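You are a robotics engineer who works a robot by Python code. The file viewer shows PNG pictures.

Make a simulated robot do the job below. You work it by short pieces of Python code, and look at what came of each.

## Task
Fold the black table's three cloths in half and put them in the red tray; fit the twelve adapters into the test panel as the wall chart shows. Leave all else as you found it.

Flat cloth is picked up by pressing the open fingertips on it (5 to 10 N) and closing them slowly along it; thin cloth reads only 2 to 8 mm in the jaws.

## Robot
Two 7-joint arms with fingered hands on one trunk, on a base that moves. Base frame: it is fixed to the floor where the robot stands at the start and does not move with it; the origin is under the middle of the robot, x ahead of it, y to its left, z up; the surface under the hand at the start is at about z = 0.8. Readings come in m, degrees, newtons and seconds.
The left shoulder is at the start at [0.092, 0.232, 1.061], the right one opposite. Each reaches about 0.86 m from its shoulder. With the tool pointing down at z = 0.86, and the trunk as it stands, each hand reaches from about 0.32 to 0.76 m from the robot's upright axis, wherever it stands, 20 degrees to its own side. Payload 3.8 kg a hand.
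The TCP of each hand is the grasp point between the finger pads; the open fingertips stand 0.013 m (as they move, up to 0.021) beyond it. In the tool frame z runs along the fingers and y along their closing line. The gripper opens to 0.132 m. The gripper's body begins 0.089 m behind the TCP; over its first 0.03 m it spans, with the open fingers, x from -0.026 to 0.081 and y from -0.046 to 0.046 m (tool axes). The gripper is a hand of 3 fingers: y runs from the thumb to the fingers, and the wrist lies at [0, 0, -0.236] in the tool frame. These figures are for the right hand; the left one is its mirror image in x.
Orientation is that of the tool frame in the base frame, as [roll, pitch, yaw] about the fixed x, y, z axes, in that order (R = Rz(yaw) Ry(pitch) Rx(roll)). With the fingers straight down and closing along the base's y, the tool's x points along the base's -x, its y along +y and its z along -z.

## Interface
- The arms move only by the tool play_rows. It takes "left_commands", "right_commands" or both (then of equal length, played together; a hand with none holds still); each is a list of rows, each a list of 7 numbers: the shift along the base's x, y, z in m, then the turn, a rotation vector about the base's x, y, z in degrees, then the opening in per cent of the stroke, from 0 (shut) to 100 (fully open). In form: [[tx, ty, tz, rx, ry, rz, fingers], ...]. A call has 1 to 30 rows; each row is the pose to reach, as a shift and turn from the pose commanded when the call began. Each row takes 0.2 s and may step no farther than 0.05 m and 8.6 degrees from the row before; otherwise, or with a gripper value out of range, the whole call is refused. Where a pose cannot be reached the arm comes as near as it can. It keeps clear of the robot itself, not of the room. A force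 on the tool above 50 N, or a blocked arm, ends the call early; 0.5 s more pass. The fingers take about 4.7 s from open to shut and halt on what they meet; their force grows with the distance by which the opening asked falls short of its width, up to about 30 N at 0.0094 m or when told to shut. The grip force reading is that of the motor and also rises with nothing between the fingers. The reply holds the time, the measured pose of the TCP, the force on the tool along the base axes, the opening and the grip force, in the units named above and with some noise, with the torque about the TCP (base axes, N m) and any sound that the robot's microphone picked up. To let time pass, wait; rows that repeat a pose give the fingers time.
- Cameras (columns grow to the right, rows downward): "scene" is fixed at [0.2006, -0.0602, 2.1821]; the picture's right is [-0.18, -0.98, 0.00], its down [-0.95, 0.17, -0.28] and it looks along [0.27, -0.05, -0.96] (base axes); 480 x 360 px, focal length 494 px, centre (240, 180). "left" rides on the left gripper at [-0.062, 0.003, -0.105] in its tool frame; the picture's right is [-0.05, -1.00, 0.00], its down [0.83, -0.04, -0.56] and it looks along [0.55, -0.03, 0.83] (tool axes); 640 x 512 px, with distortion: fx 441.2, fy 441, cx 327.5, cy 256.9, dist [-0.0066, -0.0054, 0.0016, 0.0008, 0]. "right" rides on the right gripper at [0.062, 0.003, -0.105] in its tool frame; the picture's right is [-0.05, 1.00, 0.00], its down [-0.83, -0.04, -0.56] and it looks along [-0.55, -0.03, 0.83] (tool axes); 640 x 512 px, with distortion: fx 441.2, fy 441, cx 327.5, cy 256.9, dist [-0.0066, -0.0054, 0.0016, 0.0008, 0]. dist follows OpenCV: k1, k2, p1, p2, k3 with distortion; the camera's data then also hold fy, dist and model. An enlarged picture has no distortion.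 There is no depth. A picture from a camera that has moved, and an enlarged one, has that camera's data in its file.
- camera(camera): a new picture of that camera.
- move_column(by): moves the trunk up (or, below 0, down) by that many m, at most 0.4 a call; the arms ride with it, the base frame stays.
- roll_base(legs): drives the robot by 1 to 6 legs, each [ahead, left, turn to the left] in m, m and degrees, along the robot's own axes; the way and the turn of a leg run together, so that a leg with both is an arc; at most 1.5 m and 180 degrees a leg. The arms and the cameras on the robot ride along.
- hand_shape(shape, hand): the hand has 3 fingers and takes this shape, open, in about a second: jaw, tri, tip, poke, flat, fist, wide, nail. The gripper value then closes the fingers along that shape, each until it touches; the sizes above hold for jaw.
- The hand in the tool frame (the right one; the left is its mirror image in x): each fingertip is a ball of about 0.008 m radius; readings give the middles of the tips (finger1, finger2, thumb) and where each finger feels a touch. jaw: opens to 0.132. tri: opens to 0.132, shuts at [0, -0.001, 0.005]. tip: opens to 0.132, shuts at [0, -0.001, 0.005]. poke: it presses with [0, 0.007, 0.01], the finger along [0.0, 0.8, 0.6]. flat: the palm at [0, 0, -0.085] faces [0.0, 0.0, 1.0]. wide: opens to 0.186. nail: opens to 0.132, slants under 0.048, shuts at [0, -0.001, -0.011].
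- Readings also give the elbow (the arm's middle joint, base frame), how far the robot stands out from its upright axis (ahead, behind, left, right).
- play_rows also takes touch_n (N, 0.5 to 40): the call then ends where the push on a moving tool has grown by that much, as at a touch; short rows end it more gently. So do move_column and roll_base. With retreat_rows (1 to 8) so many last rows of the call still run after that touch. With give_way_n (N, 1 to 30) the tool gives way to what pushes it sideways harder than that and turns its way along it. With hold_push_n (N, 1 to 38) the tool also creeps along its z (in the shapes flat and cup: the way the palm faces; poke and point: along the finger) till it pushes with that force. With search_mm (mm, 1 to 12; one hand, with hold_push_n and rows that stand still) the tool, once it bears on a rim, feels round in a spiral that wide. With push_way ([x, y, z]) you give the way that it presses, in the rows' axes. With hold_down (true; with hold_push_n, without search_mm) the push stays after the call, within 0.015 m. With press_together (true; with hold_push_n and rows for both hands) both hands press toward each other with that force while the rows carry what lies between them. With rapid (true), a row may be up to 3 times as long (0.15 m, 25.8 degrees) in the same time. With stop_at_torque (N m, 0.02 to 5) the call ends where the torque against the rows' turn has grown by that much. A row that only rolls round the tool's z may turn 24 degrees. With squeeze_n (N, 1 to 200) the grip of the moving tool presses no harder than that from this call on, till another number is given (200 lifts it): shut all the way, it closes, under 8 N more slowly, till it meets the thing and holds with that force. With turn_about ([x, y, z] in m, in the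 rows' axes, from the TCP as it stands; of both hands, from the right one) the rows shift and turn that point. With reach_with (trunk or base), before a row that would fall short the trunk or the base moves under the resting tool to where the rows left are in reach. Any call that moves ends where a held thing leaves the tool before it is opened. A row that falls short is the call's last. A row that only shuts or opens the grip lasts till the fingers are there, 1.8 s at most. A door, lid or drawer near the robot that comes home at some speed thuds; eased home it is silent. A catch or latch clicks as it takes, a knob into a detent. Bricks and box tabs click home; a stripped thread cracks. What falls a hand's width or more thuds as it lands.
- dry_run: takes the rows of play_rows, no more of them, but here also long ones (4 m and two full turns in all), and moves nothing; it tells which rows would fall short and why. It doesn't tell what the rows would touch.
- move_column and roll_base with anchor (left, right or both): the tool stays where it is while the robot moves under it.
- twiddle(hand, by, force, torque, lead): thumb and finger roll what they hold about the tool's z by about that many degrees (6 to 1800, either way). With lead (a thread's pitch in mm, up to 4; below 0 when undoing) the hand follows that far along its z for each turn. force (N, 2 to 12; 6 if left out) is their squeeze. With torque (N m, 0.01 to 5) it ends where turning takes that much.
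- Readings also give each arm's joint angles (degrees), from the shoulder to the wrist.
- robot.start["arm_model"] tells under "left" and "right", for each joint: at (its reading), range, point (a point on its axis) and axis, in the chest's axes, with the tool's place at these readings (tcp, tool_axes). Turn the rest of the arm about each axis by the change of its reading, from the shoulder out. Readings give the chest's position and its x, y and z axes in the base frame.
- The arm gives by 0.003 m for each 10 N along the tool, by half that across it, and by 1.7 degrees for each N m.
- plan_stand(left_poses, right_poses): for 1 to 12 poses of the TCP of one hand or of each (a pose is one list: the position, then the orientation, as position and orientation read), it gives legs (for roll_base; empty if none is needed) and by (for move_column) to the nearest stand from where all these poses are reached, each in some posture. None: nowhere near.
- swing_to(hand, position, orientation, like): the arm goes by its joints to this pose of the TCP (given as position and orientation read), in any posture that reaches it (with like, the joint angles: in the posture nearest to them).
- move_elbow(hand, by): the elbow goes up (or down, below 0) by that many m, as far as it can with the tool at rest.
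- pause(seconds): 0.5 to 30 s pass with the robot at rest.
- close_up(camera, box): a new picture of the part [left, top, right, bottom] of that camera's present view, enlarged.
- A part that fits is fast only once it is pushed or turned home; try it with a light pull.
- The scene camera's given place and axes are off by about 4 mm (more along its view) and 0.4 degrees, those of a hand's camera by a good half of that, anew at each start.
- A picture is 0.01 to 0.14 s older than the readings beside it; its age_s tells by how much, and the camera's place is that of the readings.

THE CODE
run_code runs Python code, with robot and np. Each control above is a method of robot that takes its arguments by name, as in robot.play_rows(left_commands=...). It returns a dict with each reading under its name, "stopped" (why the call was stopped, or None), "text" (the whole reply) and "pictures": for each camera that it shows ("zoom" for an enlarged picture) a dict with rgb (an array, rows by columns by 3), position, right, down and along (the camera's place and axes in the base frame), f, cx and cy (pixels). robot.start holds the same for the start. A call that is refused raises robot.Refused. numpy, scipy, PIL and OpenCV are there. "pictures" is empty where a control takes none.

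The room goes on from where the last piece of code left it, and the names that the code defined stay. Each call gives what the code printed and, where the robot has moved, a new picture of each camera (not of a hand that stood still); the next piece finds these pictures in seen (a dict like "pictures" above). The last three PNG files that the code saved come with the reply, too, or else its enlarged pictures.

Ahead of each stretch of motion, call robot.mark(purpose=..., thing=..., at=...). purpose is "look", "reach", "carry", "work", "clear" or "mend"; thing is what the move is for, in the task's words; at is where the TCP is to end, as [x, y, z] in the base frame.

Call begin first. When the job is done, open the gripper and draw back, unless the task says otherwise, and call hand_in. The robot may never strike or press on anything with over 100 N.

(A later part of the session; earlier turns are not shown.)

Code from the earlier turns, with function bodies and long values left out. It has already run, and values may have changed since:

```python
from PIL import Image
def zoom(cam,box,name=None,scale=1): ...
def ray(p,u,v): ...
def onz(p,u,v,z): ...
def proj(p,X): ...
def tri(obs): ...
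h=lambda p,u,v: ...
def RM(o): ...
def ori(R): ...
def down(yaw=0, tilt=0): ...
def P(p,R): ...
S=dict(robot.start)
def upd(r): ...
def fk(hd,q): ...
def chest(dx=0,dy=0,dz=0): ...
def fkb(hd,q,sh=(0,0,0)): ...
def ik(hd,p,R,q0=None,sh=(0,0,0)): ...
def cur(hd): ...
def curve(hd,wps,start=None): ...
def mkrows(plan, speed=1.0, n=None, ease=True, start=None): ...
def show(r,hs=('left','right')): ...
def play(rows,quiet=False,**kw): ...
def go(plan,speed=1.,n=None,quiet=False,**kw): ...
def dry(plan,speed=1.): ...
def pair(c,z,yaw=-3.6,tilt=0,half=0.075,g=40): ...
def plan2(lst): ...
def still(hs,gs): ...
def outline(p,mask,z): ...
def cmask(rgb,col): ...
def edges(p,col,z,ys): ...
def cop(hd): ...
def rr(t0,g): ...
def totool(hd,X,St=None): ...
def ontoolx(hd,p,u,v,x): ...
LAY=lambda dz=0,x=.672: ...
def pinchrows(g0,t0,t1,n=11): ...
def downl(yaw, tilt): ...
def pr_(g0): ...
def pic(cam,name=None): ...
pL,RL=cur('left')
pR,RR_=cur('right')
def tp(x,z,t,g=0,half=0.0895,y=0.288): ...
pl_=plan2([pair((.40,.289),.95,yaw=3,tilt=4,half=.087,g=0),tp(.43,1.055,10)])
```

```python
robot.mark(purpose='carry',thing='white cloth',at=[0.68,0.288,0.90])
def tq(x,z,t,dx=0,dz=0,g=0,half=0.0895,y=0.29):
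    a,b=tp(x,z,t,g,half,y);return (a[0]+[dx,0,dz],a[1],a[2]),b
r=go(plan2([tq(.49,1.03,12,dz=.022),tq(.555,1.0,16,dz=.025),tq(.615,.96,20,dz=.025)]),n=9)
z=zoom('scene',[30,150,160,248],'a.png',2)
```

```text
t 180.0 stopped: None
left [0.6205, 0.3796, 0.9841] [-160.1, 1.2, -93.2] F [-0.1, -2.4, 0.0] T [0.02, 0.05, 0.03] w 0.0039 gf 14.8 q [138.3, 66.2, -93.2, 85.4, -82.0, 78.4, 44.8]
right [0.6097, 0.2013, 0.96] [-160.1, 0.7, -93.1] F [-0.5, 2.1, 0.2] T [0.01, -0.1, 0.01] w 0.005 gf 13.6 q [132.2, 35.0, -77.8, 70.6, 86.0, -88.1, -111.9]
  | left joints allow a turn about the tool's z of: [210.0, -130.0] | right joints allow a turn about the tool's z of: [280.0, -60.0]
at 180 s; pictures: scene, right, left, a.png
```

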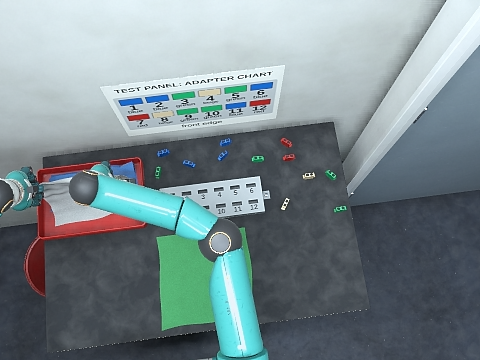

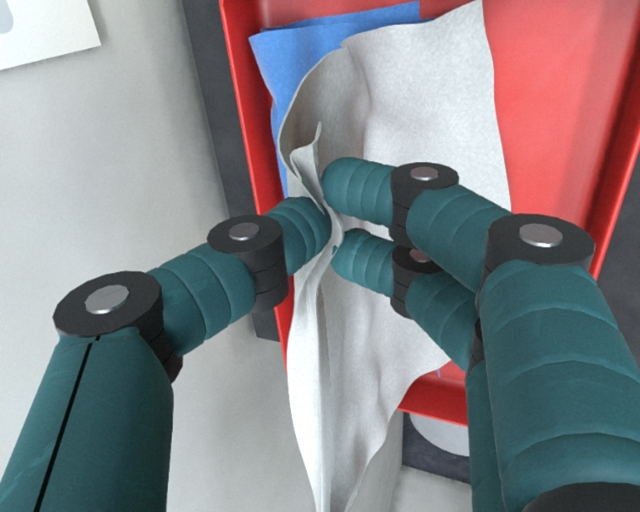

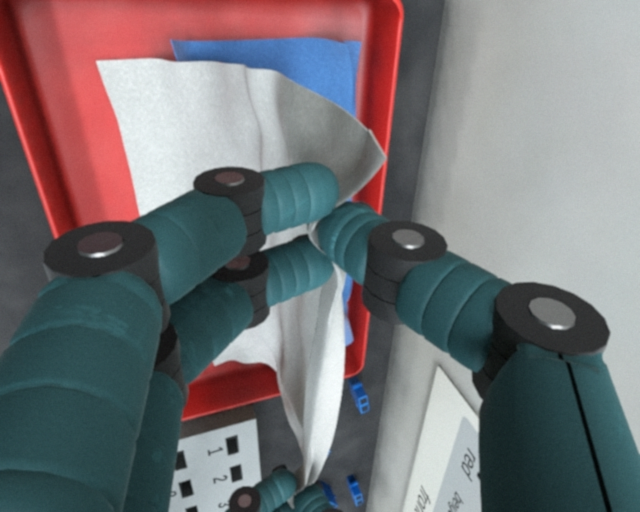

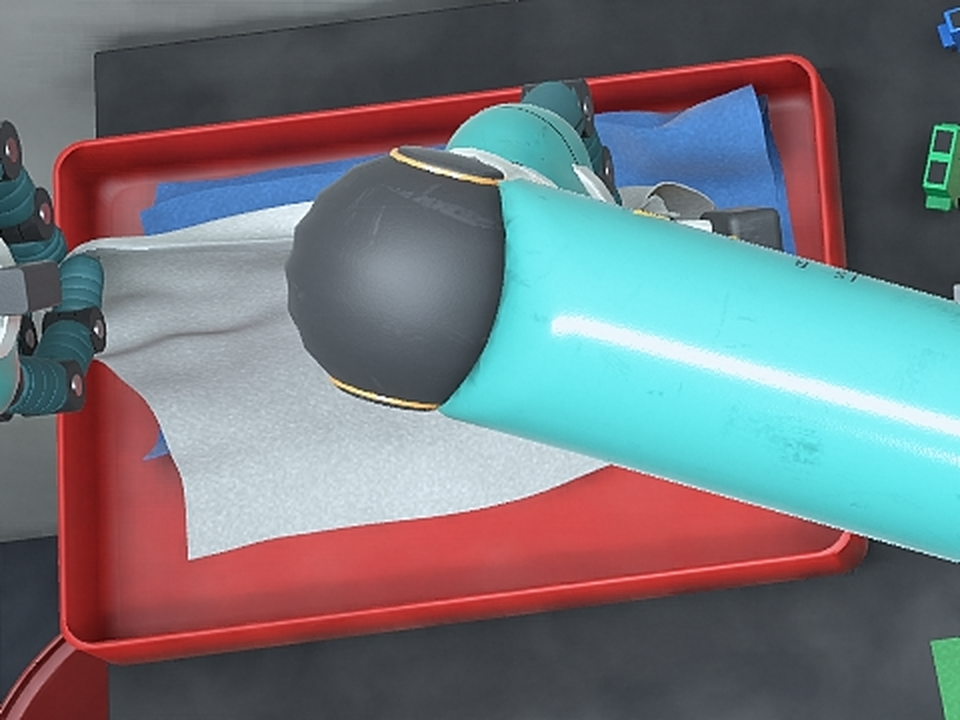

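```python
pl,pr=seen['left'],seen['right']
print(onz(pl,96,60,.807),onz(pr,481,0,.807))
robot.mark(purpose='work',thing='white cloth',at=[0.59,0.283,0.835])
r=go(plan2([tq(.652,.915,22,dz=.025,y=.287,half=.089),tq(.664,.893,20,dz=.023,dx=-.005,y=.285,half=.089),tq(.645,.87,14,dz=.016,dx=-.018,y=.283,half=.0885),tq(.625,.85,8,dz=.006,dx=-.028,y=.282,half=.088)]),n=10)
z=zoom('scene',[30,150,160,248],'a.png',2)
```

```text
[0.5546 0.4001 0.807 ] [0.5838 0.1606 0.807 ]
t 182.7 stopped: None
left [0.6019, 0.3705, 0.8559] [-172.0, 0.8, -93.0] F [0.3, -0.8, 0.4] T [0.05, 0.06, 0.02] w 0.0038 gf 13.8 q [127.7, 60.7, -96.7, 83.0, -79.2, 74.4, 44.8]
right [0.6199, 0.1942, 0.8499] [-172.1, 0.6, -93.4] F [-0.2, 0.6, 0.1] T [-0.02, -0.01, 0.0] w 0.005 gf 14.1 q [122.6, 28.7, -78.8, 56.7, 89.5, -85.5, -121.5]
  | left joints allow a turn about the tool's z of: [210.0, -130.0] | right joints allow a turn about the tool's z of: [290.0, -50.0]
at 183 s; pictures: scene, right, left, a.png
```

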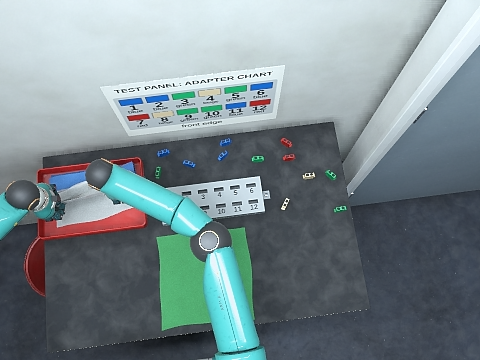

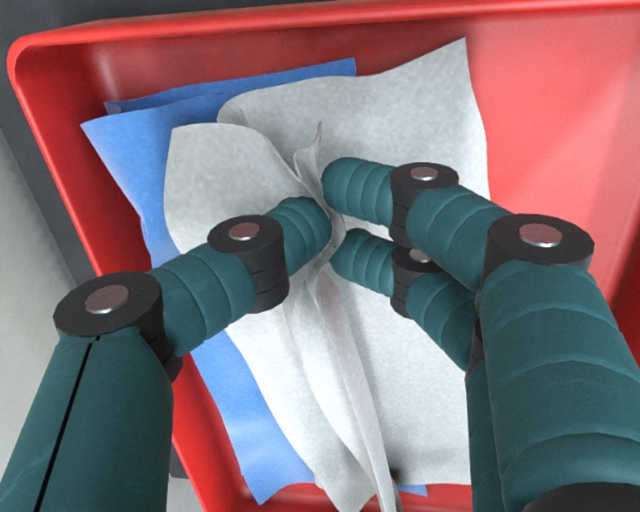

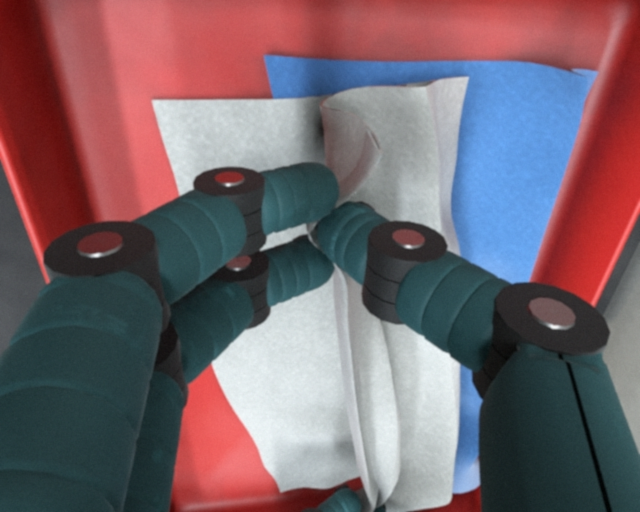

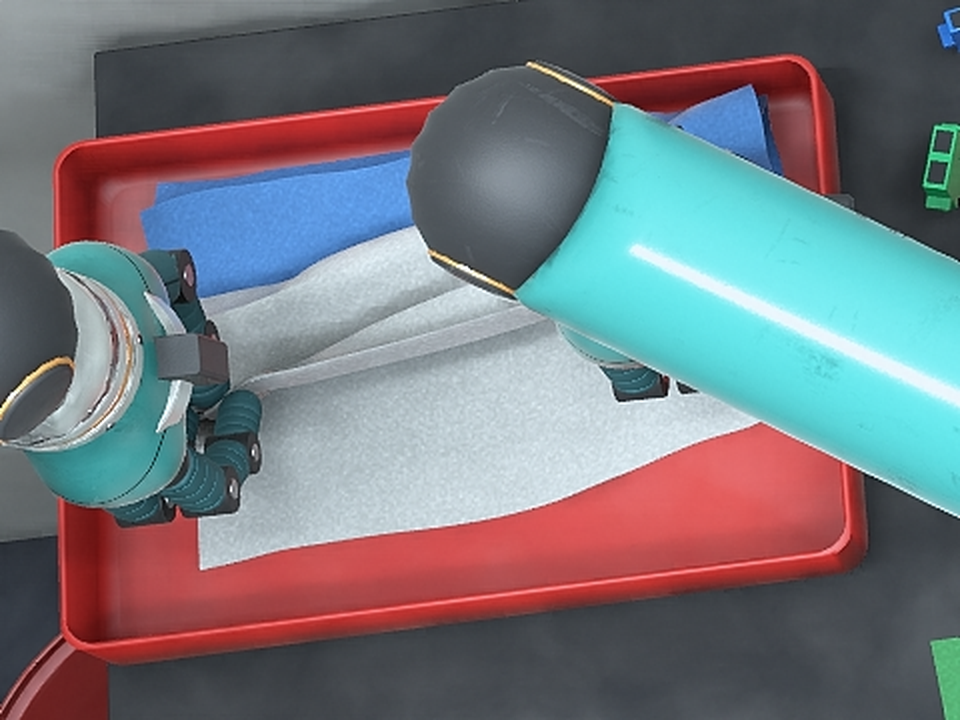

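```python
za=zoom('left',[290,40,490,200],'a.png');zb=zoom('right',[140,50,380,242],'b.png');zc_=zoom('left',[250,380,490,512],'c.png')
pl,pr=seen['left'],seen['right']
print(onz(pl,152,100,.807),onz(pr,466,37,.807),[onz(pl,468,77,z) for z in (.81,.82,.83)],[onz(pr,172,130,z) for z in (.81,.82,.83,.84)],[onz(pr,218,115,z) for z in (.81,.82)])
```

```text
[0.5506 0.3957 0.807 ] [0.5811 0.155  0.807 ] [array([0.6557, 0.4002, 0.81  ]), array([0.6511, 0.4022, 0.82  ]), array([0.6465, 0.4043, 0.83  ])] [array([0.6788, 0.1748, 0.81  ]), array([0.6732, 0.1719, 0.82  ]), array([0.6676, 0.1689, 0.83  ]), array([0.662 , 0.1659, 0.84  ])] [array([0.6607, 0.171 , 0.81  ]), array([0.6564, 0.1683, 0.82  ])]
at 183 s; pictures: a.png, b.png, c.png
```

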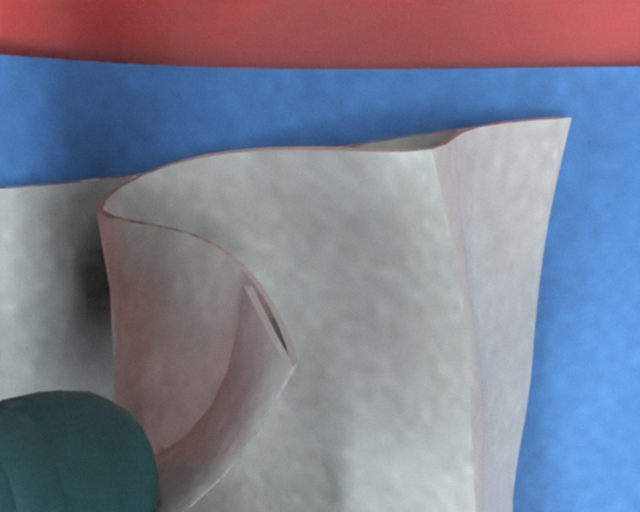

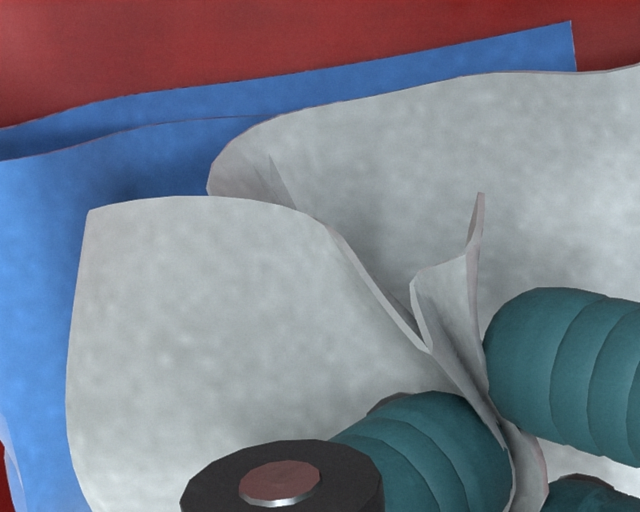

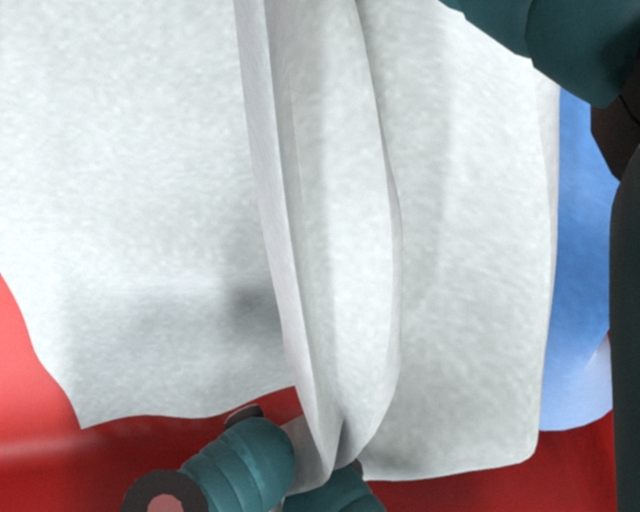

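```python
Rf=downl(94,10)
r=go({'left':[([.604,.3705,.84],downl(92,9),0),([.597,.3705,.828],Rf,0)],'right':[([.624,.1945,.84],downl(92,9),0),([.622,.1945,.83],Rf,0)]},n=5)
```

```text
t 184.3 stopped: None
left [0.5968, 0.3697, 0.8281] [-170.0, -0.4, -86.3] F [0.3, -0.4, 0.6] T [0.0, 0.06, 0.02] w 0.0038 gf 13.5 q [125.6, 61.7, -97.9, 87.3, -83.0, 69.7, 55.3]
right [0.6227, 0.1943, 0.8297] [-169.8, 0.2, -86.1] F [-0.4, 0.5, 0.0] T [-0.02, -0.06, -0.01] w 0.005 gf 13.9 q [120.4, 29.8, -79.3, 60.3, 86.7, -81.9, -126.5]
  | left joints allow a turn about the tool's z of: [220.0, -120.0] | right joints allow a turn about the tool's z of: [300.0, -40.0]
at 184 s; pictures: scene, right, left
```

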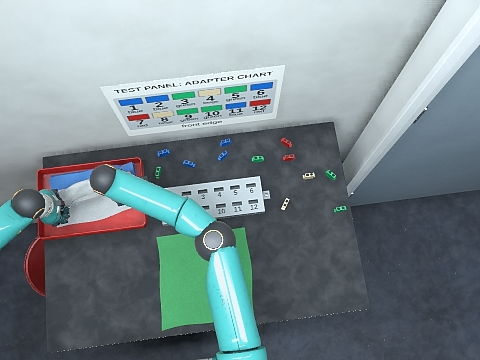

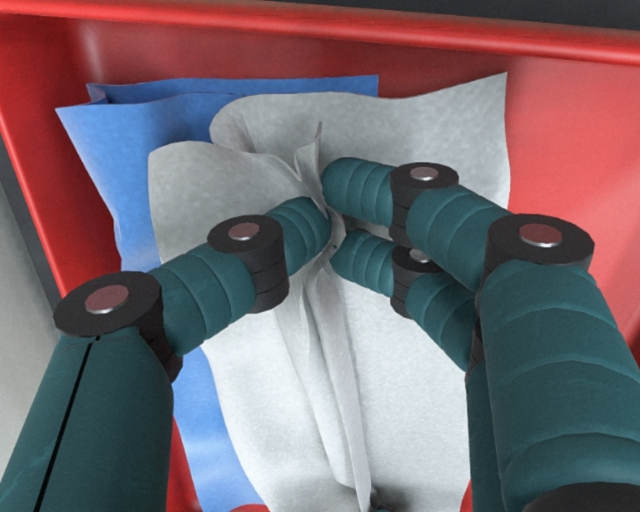

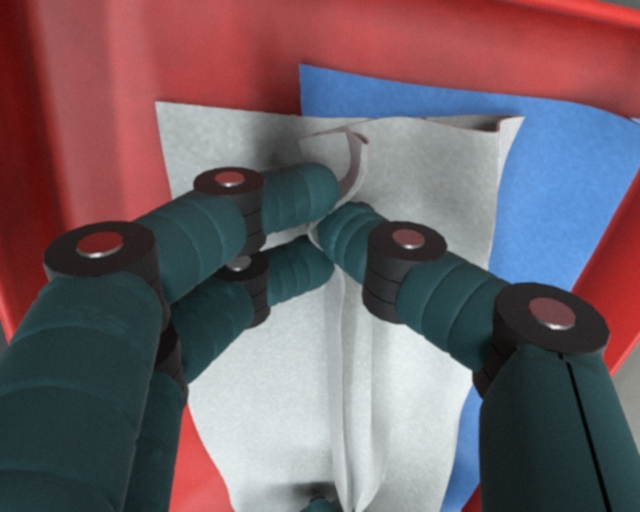

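```python
robot.mark(purpose='clear',thing='white cloth',at=[0.575,0.283,0.89])
Rf2=downl(94,0)
r=go({'left':[([.594,.37,.828],downl(94,6),15)],'right':[([.619,.1945,.829],downl(94,6),15)]},n=4,quiet=True)
r=go({'left':[([.58,.369,.826],Rf2,15),([.571,.368,.826],Rf2,15),([.568,.368,.85],Rf2,15),([.57,.368,.885],Rf2,15)],'right':[([.602,.193,.827],Rf2,15),([.587,.192,.827],Rf2,15),([.582,.192,.85],Rf2,15),([.582,.196,.885],Rf2,15)]},n=9)
```

```text
t 187.8 stopped: None
left [0.5695, 0.368, 0.8855] [-179.9, 0.0, -85.9] F [0.2, 0.2, 0.6] T [-0.03, 0.05, 0.0] w 0.0202 gf 0.0 q [130.9, 61.0, -96.2, 81.9, -71.0, 82.9, 49.8]
right [0.5818, 0.1959, 0.8848] [180.0, 0.1, -85.9] F [-0.2, 0.1, -0.2] T [-0.01, -0.03, -0.01] w 0.0202 gf 0.0 q [125.1, 29.4, -76.1, 57.4, 96.2, -94.2, -128.4]
  | left joints allow a turn about the tool's z of: [220.0, -140.0] | right joints allow a turn about the tool's z of: [300.0, -40.0]
at 188 s; pictures: scene, right, left
```

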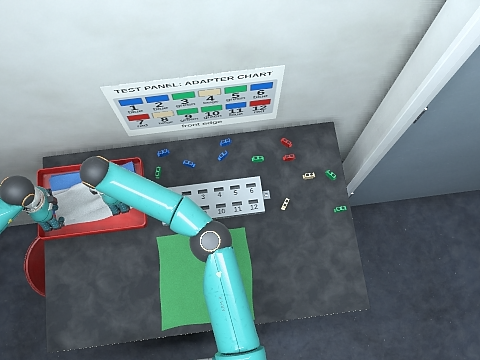

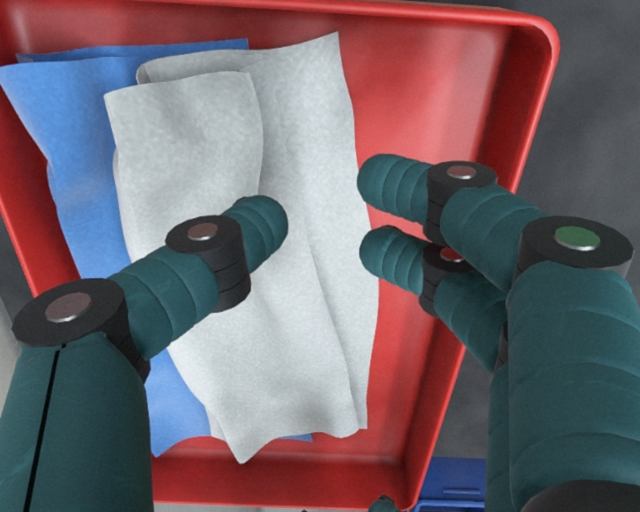

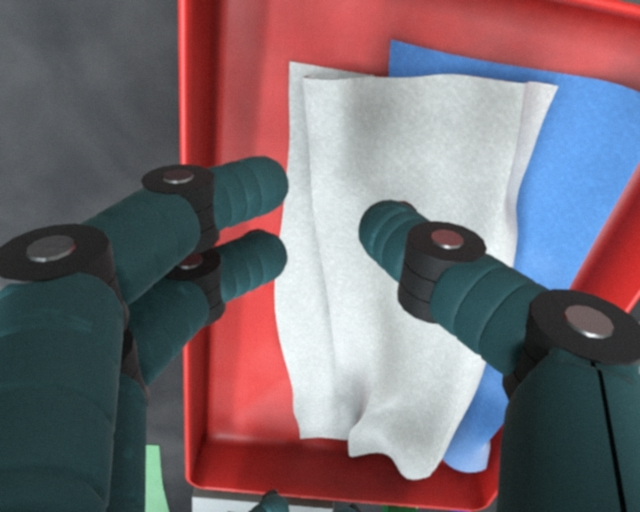

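```python
za=zoom('right',[90,20,360,236],'a.png');zb=zoom('left',[280,370,470,500],'b.png');zc_=zoom('left',[270,40,580,200],'c.png')
```

```text
at 188 s; pictures: a.png, b.png, c.png
```

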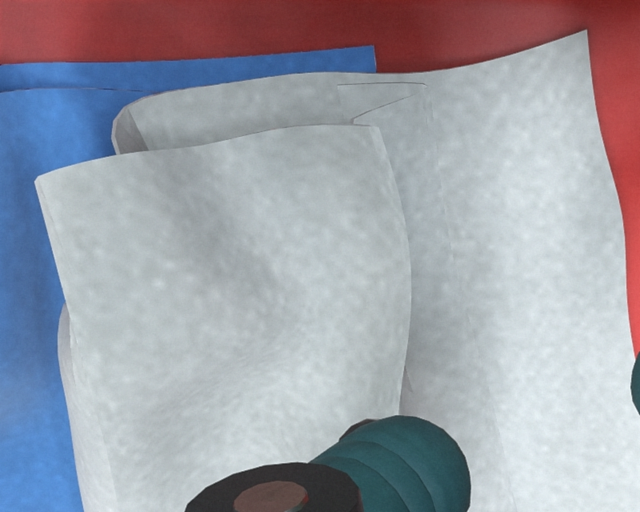

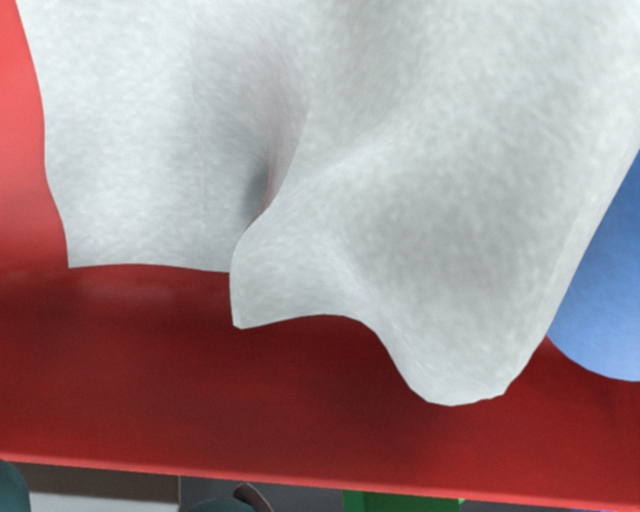

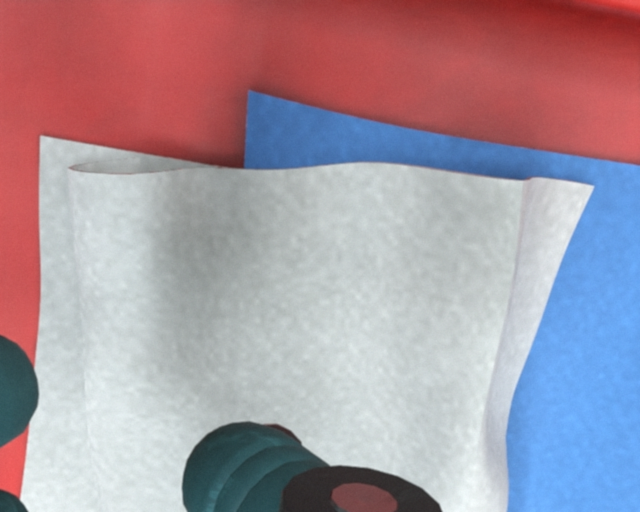

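```python
pl,pr=seen['left'],seen['right']
print([onz(za,*uv,z) for uv,z in [((587,30),.807),((427,85),.81),((338,85),.81),((445,230),.81),((378,126),.825),((410,280),.825),((625,240),.807)]])
robot.mark(purpose='mend',thing='white cloth',at=[0.605,0.195,0.823])
Rs=downl(96,10)
r=go({'right':[([.61,.194,.86],Rs,15),([.6285,.194,.845],Rs,15),([.6285,.194,.826],Rs,15)]},n=6,quiet=True)
r=play(still(('right',),[15.3]*4),hold_push_n=3)
```

```text
[array([0.5792, 0.1551, 0.807 ]), array([0.6045, 0.1631, 0.81  ]), array([0.6187, 0.1634, 0.81  ]), array([0.6026, 0.1859, 0.81  ]), array([0.6104, 0.1664, 0.825 ]), array([0.607 , 0.1897, 0.825 ]), array([0.5715, 0.1879, 0.807 ])]
t 190.3 stopped: None
right [0.6286, 0.1941, 0.824] [-169.9, -0.2, -83.8] F [-0.5, -0.3, 1.9] T [0.01, -0.05, 0.0] w 0.0195 gf 0.0 q [120.2, 28.8, -79.9, 57.7, 87.0, -81.2, -130.4]
  | right joints allow a turn about the tool's z of: [300.0, -40.0]
at 190 s; pictures: scene, right
```

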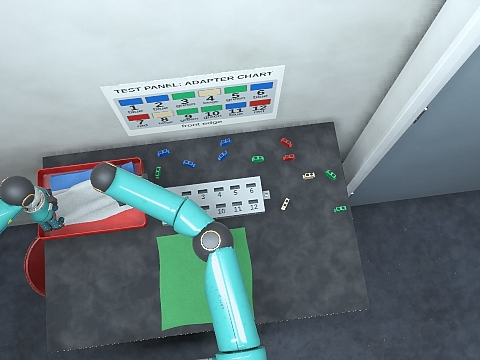

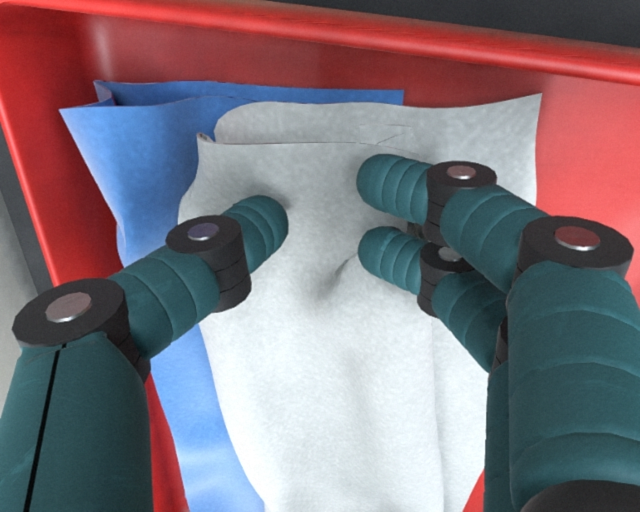

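```python
r=play({'right_commands':[[-.0044*i,-.0008*i,0,0,0,0,15.3] for i in range(1,6)]},hold_push_n=2.5)
```

```text
t 191.8 stopped: None
right [0.6076, 0.1898, 0.8233] [-169.9, -0.1, -83.8] F [0.7, 0.5, 3.8] T [-0.01, -0.01, -0.02] w 0.0199 gf 0.1 q [119.5, 32.4, -79.7, 66.7, 86.2, -81.4, -125.1]
  | right joints allow a turn about the tool's z of: [300.0, -40.0]
at 192 s; pictures: scene, right
```

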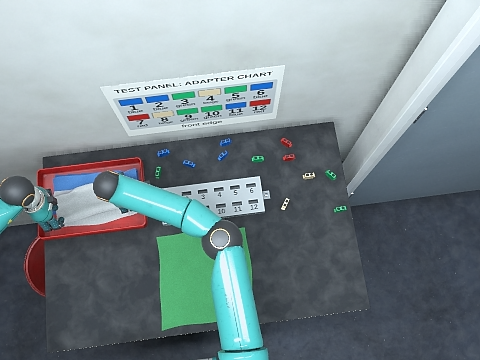

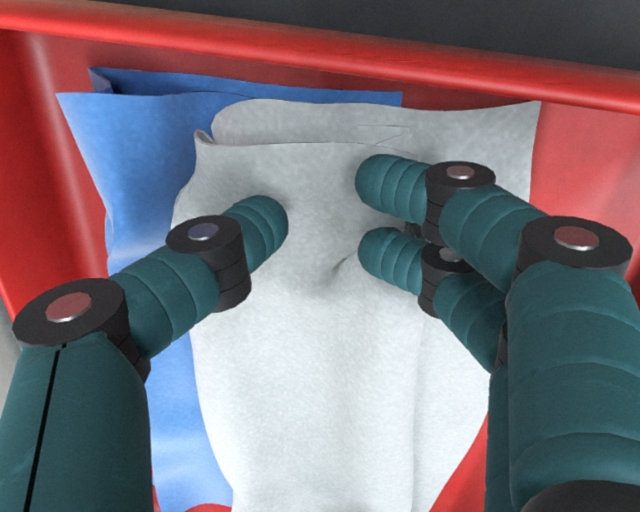

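```python
robot.mark(purpose='mend',thing='white cloth',at=[0.64,0.278,0.826])
Rs=downl(90,8)
r=go({'right':[([.608,.19,.85],downl(94,10),25),([.625,.197,.88],Rs,25)],'left':[([.595,.365,.883],downl(92,4),25),([.625,.362,.88],Rs,25)]},n=4)
za=zoom('right',[130,0,430,240],'a.png');zb=zoom('left',[250,380,470,512],'b.png');zc_=zoom('right',[180,380,440,512],'c.png')
```

```text
t 193.2 stopped: None
right [0.6249, 0.1976, 0.8786] [-172.1, 0.2, -90.0] F [-0.4, 0.0, 0.0] T [0.01, -0.06, 0.0] w 0.033 gf 0.0 q [124.7, 27.4, -76.8, 52.9, 89.6, -88.4, -127.2]
left [0.6254, 0.3614, 0.8802] [-172.2, 0.0, -89.9] F [0.3, 0.2, 0.6] T [-0.04, 0.07, 0.0] w 0.0333 gf 0.1 q [129.0, 56.5, -95.5, 73.9, -76.6, 77.8, 43.3]
  | left joints allow a turn about the tool's z of: [210.0, -130.0] | right joints allow a turn about the tool's z of: [300.0, -40.0]
at 193 s; pictures: scene, right, left, a.png, b.png, c.png
```

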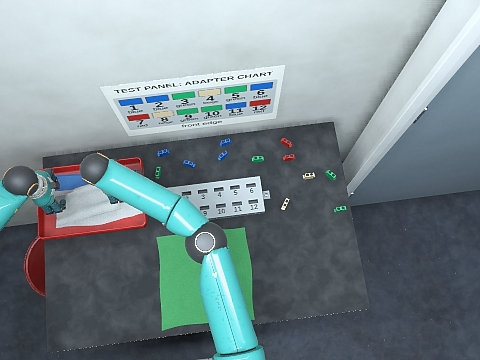

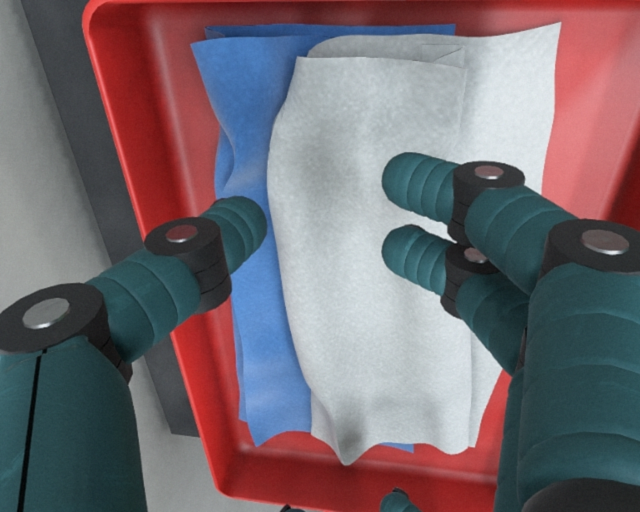

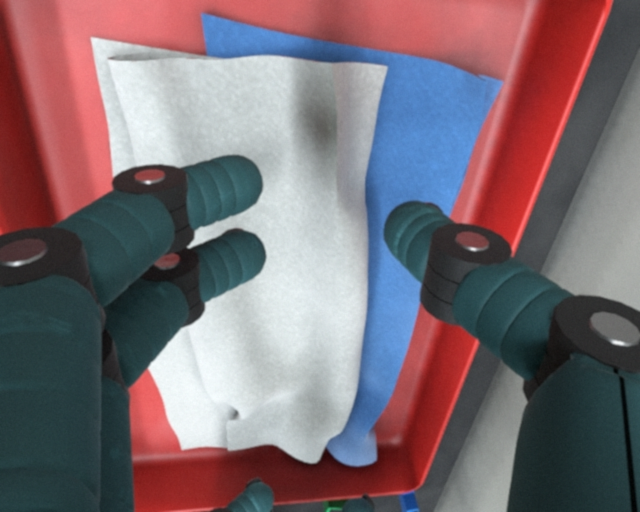

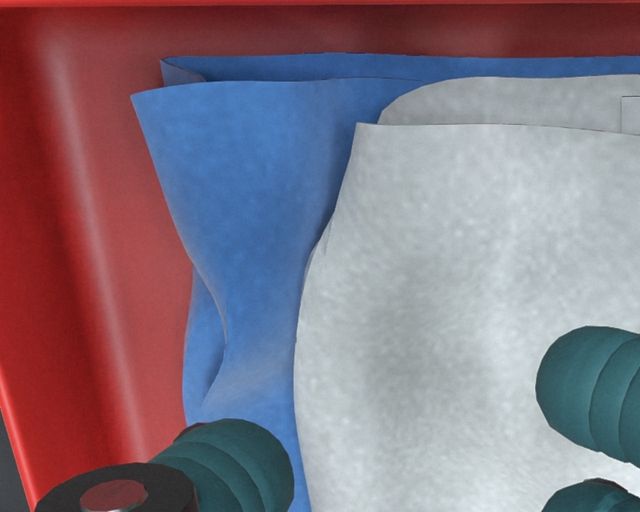

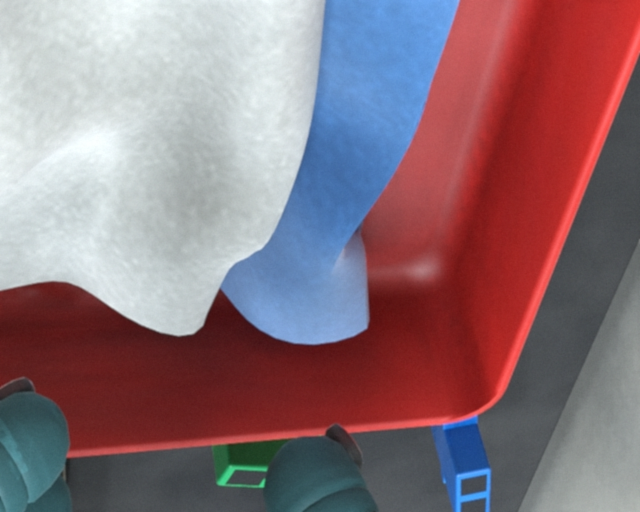

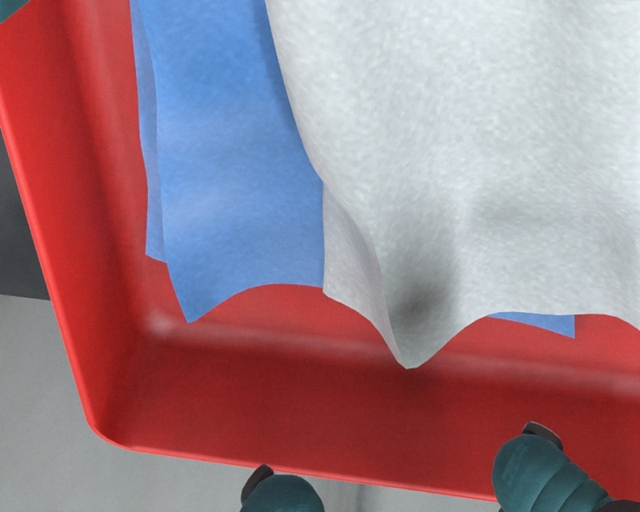

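```python
pl,pr=seen['left'],seen['right']
for nm,a,b in [('Lfold',(pl,387,66),(zc_,324,290)),('Lcrest',(pl,333,63),(zc_,410,368)),('LB',(pl,91,37),(pr,475,446)),('Lhair',(pl,108,58),(pr,466,453)),('Rfold',(za,357,123),(zb,205,325)),('RB',(pl,181,449),(pr,560,22)),('Redge',(pl,226,449),(pr,465,66)),('blueL',(pl,201,13),(zc_,574,337)),('blueLfold',(pl,480,76),(zc_,190,321)),('blueRfold',(za,131,95),(zb,368,328))]:
    X,e=tri([a,b]);print(nm,X,round(e[0],4))
print('far R',[onz(pr,*uv,.822) for uv in [(270,150),(268,200),(280,280),(295,350)]])
print('far L',[onz(pl,*uv,.822) for uv in [(372,130),(365,190),(368,280),(357,385)]])
```

```text
Lfold [0.6554 0.3918 0.8107] 0.0006
Lcrest [0.6314 0.3954 0.8282] 0.0001
LB [0.5503 0.3977 0.8054] 0.0008
Lhair [0.5574 0.3926 0.8143] 0.0009
Rfold [0.6396 0.1611 0.8255] 0.0016
RB [0.5518 0.1562 0.8054] 0.0024
Redge [0.5824 0.1675 0.8159] 0.0029
blueL [0.5887 0.4066 0.8082] 0.0008
blueLfold [0.6882 0.3916 0.8231] 0.0013
blueRfold [0.6759 0.1557 0.8268] 0.001
far R [array([0.6557, 0.1948, 0.822 ]), array([0.6593, 0.2164, 0.822 ]), array([0.659 , 0.2579, 0.822 ]), array([0.6562, 0.3036, 0.822 ])]
far L [array([0.6489, 0.371 , 0.822 ]), array([0.6487, 0.346 , 0.822 ]), array([0.6549, 0.2996, 0.822 ]), array([0.6564, 0.2257, 0.822 ])]
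at 193 s; pictures: none, as the robot has not moved
```

```python
Rs=downl(90,5)
r=go({'left':[([.645,.362,.85],Rs,22),([.6455,.362,.8255],Rs,22)],'right':[([.647,.203,.85],Rs,22),([.648,.203,.8255],Rs,22)]},n=7)
```

```text
t 195.0 stopped: None
left [0.646, 0.3624, 0.8253] [-174.6, -0.1, -89.9] F [0.1, 0.2, 0.6] T [-0.05, 0.03, 0.01] w 0.0295 gf 0.1 q [123.1, 50.7, -95.5, 63.8, -76.4, 75.6, 37.9]
right [0.6484, 0.2026, 0.8258] [-174.7, -0.1, -90.2] F [-0.4, 0.2, 0.6] T [-0.02, -0.07, 0.0] w 0.0283 gf 0.1 q [121.7, 16.9, -76.8, 31.8, 88.5, -86.2, -138.6]
  | left joints allow a turn about the tool's z of: [210.0, -140.0] | right joints allow a turn about the tool's z of: [310.0, -30.0]
at 195 s; pictures: scene, right, left
```

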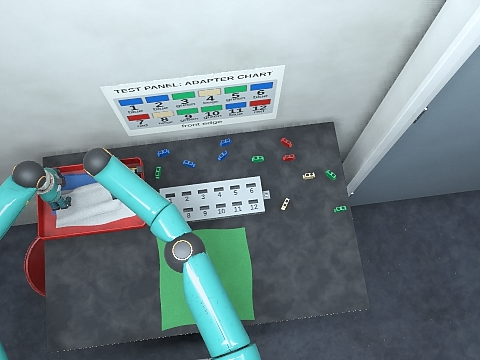

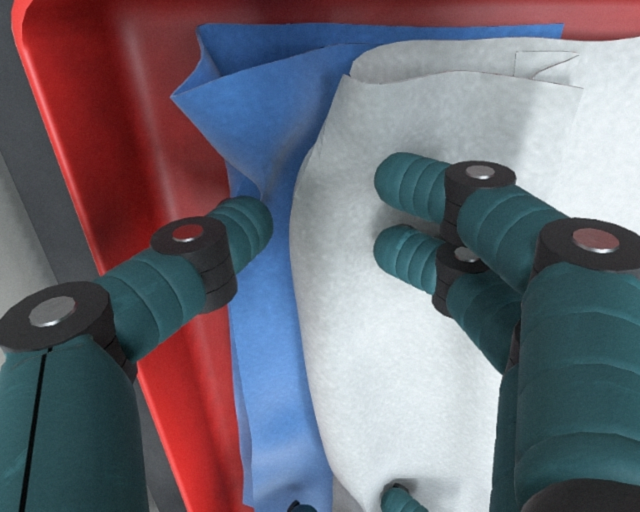

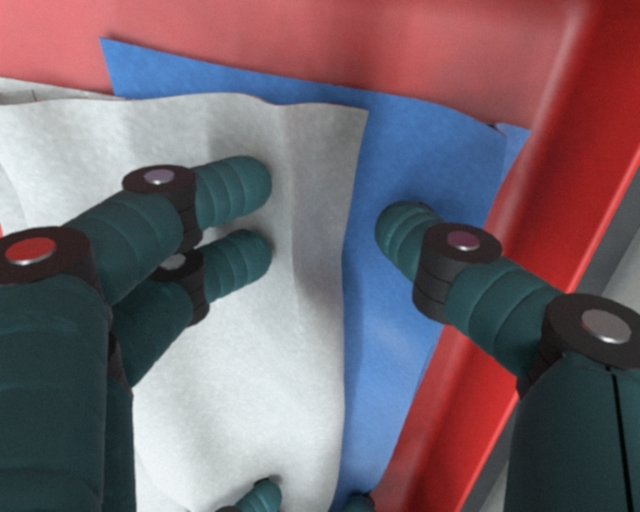

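```python
gs=[22,19,15,11,7,3,0,0]
def rws(t,dz): return [[-0.0145*(22-g)/22*0.8,0,dz*min(1,(i+1)/2),0,t*min(1,(i+1)/2),0,g] for i,g in enumerate(gs)]
r=play({'left_commands':rws(6.5,-.003),'right_commands':rws(4.0,-.002)},squeeze_n=12)
print(S['left_fingertips'],S['right_fingertips'])
```

```text
t 197.1 stopped: None
left [0.6336, 0.3621, 0.8227] [178.8, -0.1, -89.9] F [0.4, -0.3, 0.6] T [-0.07, 0.06, 0.0] w 0.0 gf 3.8 q [122.4, 47.8, -94.8, 57.3, -72.3, 82.0, 33.7]
right [0.6362, 0.2028, 0.824] [-178.8, -0.1, -90.2] F [-0.3, 0.7, 1.5] T [0.01, 0.04, 0.01] w 0.0 gf 4.5 q [122.7, 14.7, -78.7, 26.5, 93.2, -88.8, -141.6]
  | left joints allow a turn about the tool's z of: [200.0, -140.0] | right joints allow a turn about the tool's z of: [310.0, -30.0]
[[-0.0116, 0.0057, 0.0073], [0.0119, 0.0063, 0.0061], [-0.0001, -0.0081, 0.0062]] [[0.0125, 0.0056, 0.0056], [-0.0119, 0.0049, 0.0067], [-0.0001, -0.0074, 0.0051]]
at 197 s; pictures: scene, right, left
```

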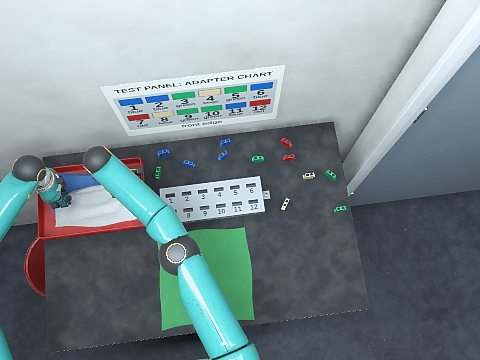

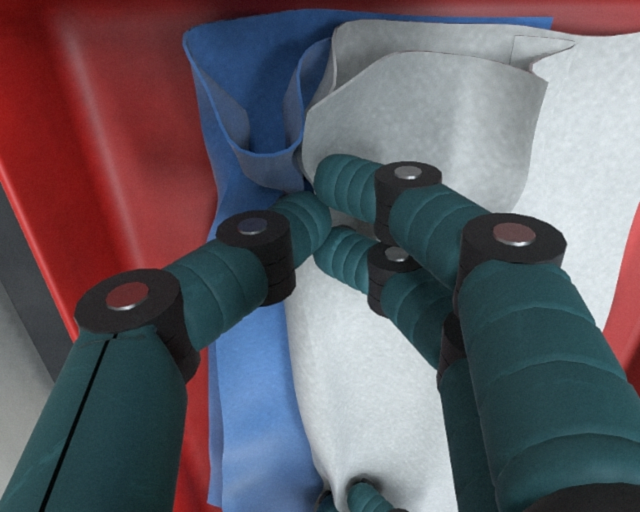

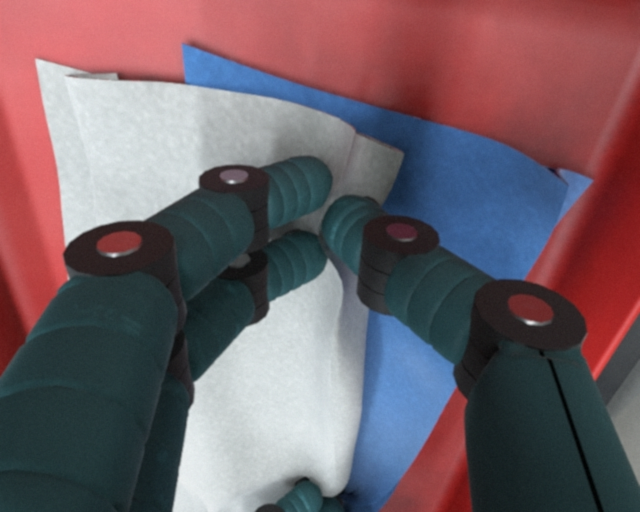

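```python
gs=[4,8,12,16,20,24,26]
def rws(): return [[0.0145*g/22*0.8,0,0,0,0,0,g] for g in gs]
r=play({'left_commands':rws(),'right_commands':rws()},quiet=True)
Rs=downl(90,8)
r=go({'left':[([.647,.362,.85],downl(90,3),26),([.615,.362,.895],Rs,26)],'right':[([.648,.203,.85],downl(90,5),26),([.615,.20,.895],Rs,26)]},n=5)
```

```text
t 200.8 stopped: None
left [0.6144, 0.3624, 0.8945] [-172.2, 0.1, -90.0] F [0.2, 0.1, 0.4] T [-0.01, 0.05, 0.0] w 0.0349 gf 0.0 q [131.0, 58.5, -95.8, 77.2, -76.0, 78.7, 44.7]
right [0.615, 0.1995, 0.8949] [-172.1, 0.0, -90.0] F [-0.1, 0.2, 0.0] T [-0.03, -0.01, -0.01] w 0.0342 gf 0.1 q [125.1, 28.4, -74.0, 55.9, 88.3, -91.3, -125.1]
  | left joints allow a turn about the tool's z of: [210.0, -130.0] | right joints allow a turn about the tool's z of: [290.0, -40.0]
at 201 s; pictures: scene, right, left
```

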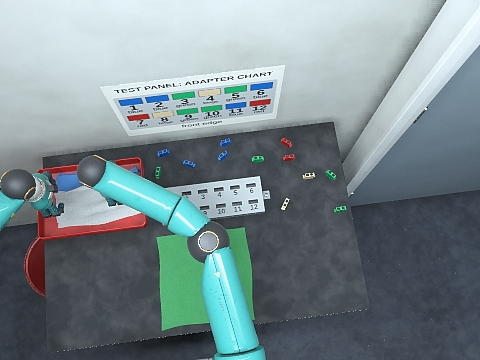

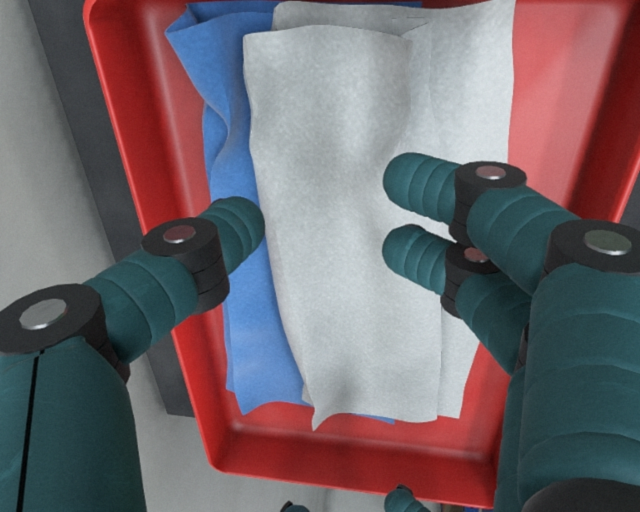

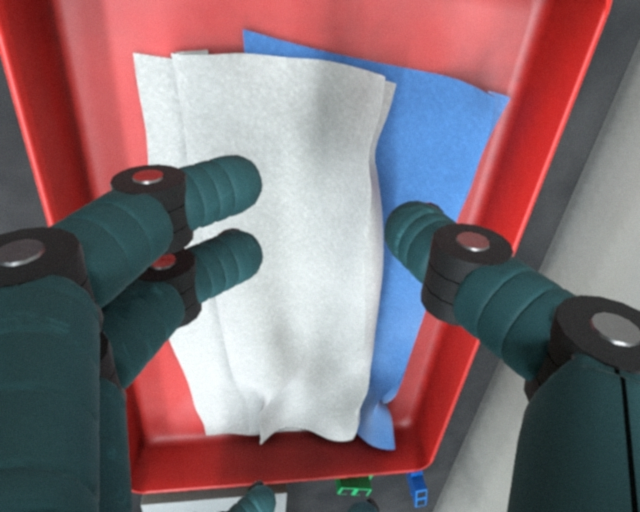

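```python
za=zoom('right',[230,0,530,120],'a.png');zb=zoom('left',[120,30,260,142],'b.png');zc_=zoom('left',[180,350,420,470],'c.png')
pl,pr=seen['left'],seen['right']
print('L',[onz(pl,*uv,z)[:2] for uv,z in [((133,52),.806),((171,53),.812),((208,50),.807),((396,84),.811)]])
print('R',[onz(pr,*uv,z)[:2] for uv,z in [((514,0),.806),((430,18),.811),((392,7),.81),((244,34),.826),((275,10),.815)]])
```

```text
L [array([0.5485, 0.3921]), array([0.5636, 0.393 ]), array([0.5768, 0.3937]), array([0.6527, 0.3834])]
R [array([0.5567, 0.1517]), array([0.5866, 0.156 ]), array([0.6006, 0.152 ]), array([0.6534, 0.1571]), array([0.6438, 0.1507])]
at 201 s; pictures: a.png, b.png, c.png
```

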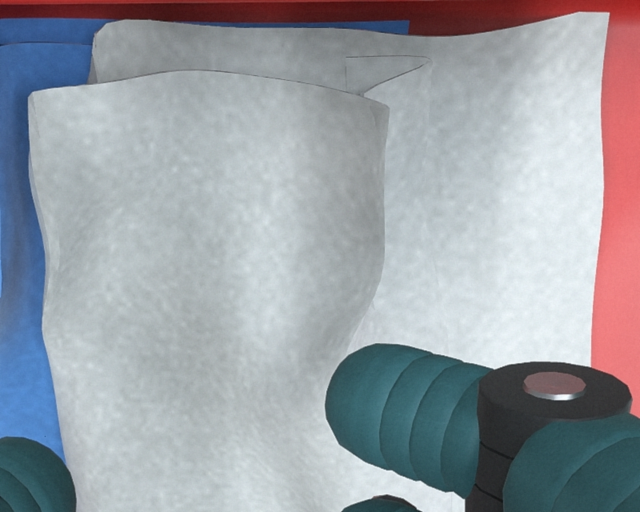

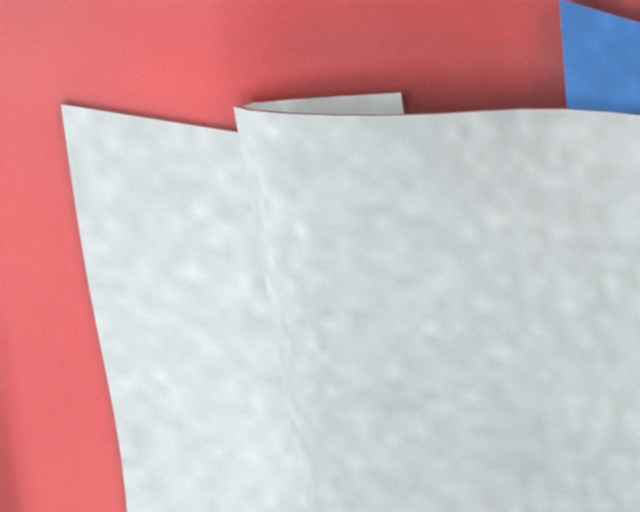

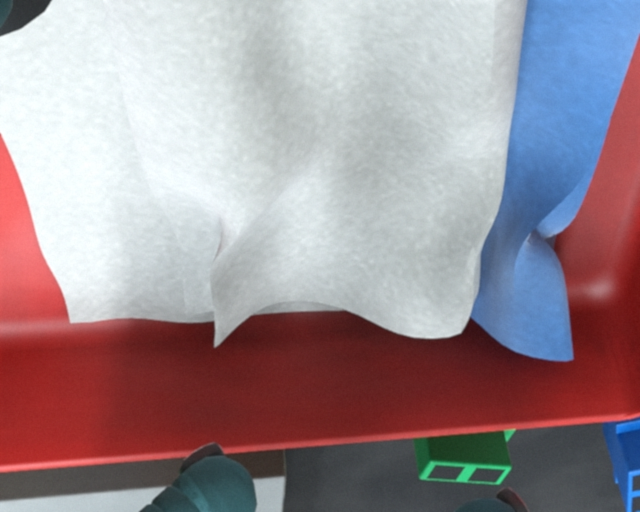

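```python
robot.mark(purpose='mend',thing='white cloth',at=[0.625,0.275,0.827])
Rs=downl(90,10)
r=go({'left':[([.638,.355,.85],Rs,15),([.64,.355,.826],Rs,15)],'right':[([.641,.193,.85],Rs,15),([.643,.193,.827],Rs,15)]},n=6,quiet=True)
Pa={k:pic(k) for k in('left','right')}
r=go({'left':[([.627,.355,.826],Rs,15)],'right':[([.622,.193,.827],Rs,15)]},n=4)
Image.fromarray(np.hstack([Pa['left']['rgb'],Pa['right']['rgb']])).save('a.png')
```

```text
t 203.7 stopped: None
left [0.627, 0.3544, 0.8265] [-170.3, -0.3, -90.0] F [0.5, 0.3, 0.6] T [-0.05, 0.1, -0.01] w 0.0197 gf 0.1 q [124.5, 55.7, -96.8, 77.0, -81.0, 70.5, 47.0]
right [0.6216, 0.1923, 0.8272] [-169.9, 0.2, -90.0] F [-0.2, 0.3, -0.1] T [-0.04, -0.04, -0.02] w 0.0192 gf 0.0 q [119.1, 29.4, -77.1, 60.4, 84.2, -83.6, -122.5]
  | left joints allow a turn about the tool's z of: [220.0, -130.0] | right joints allow a turn about the tool's z of: [300.0, -50.0]
at 204 s; pictures: scene, right, left, a.png
```

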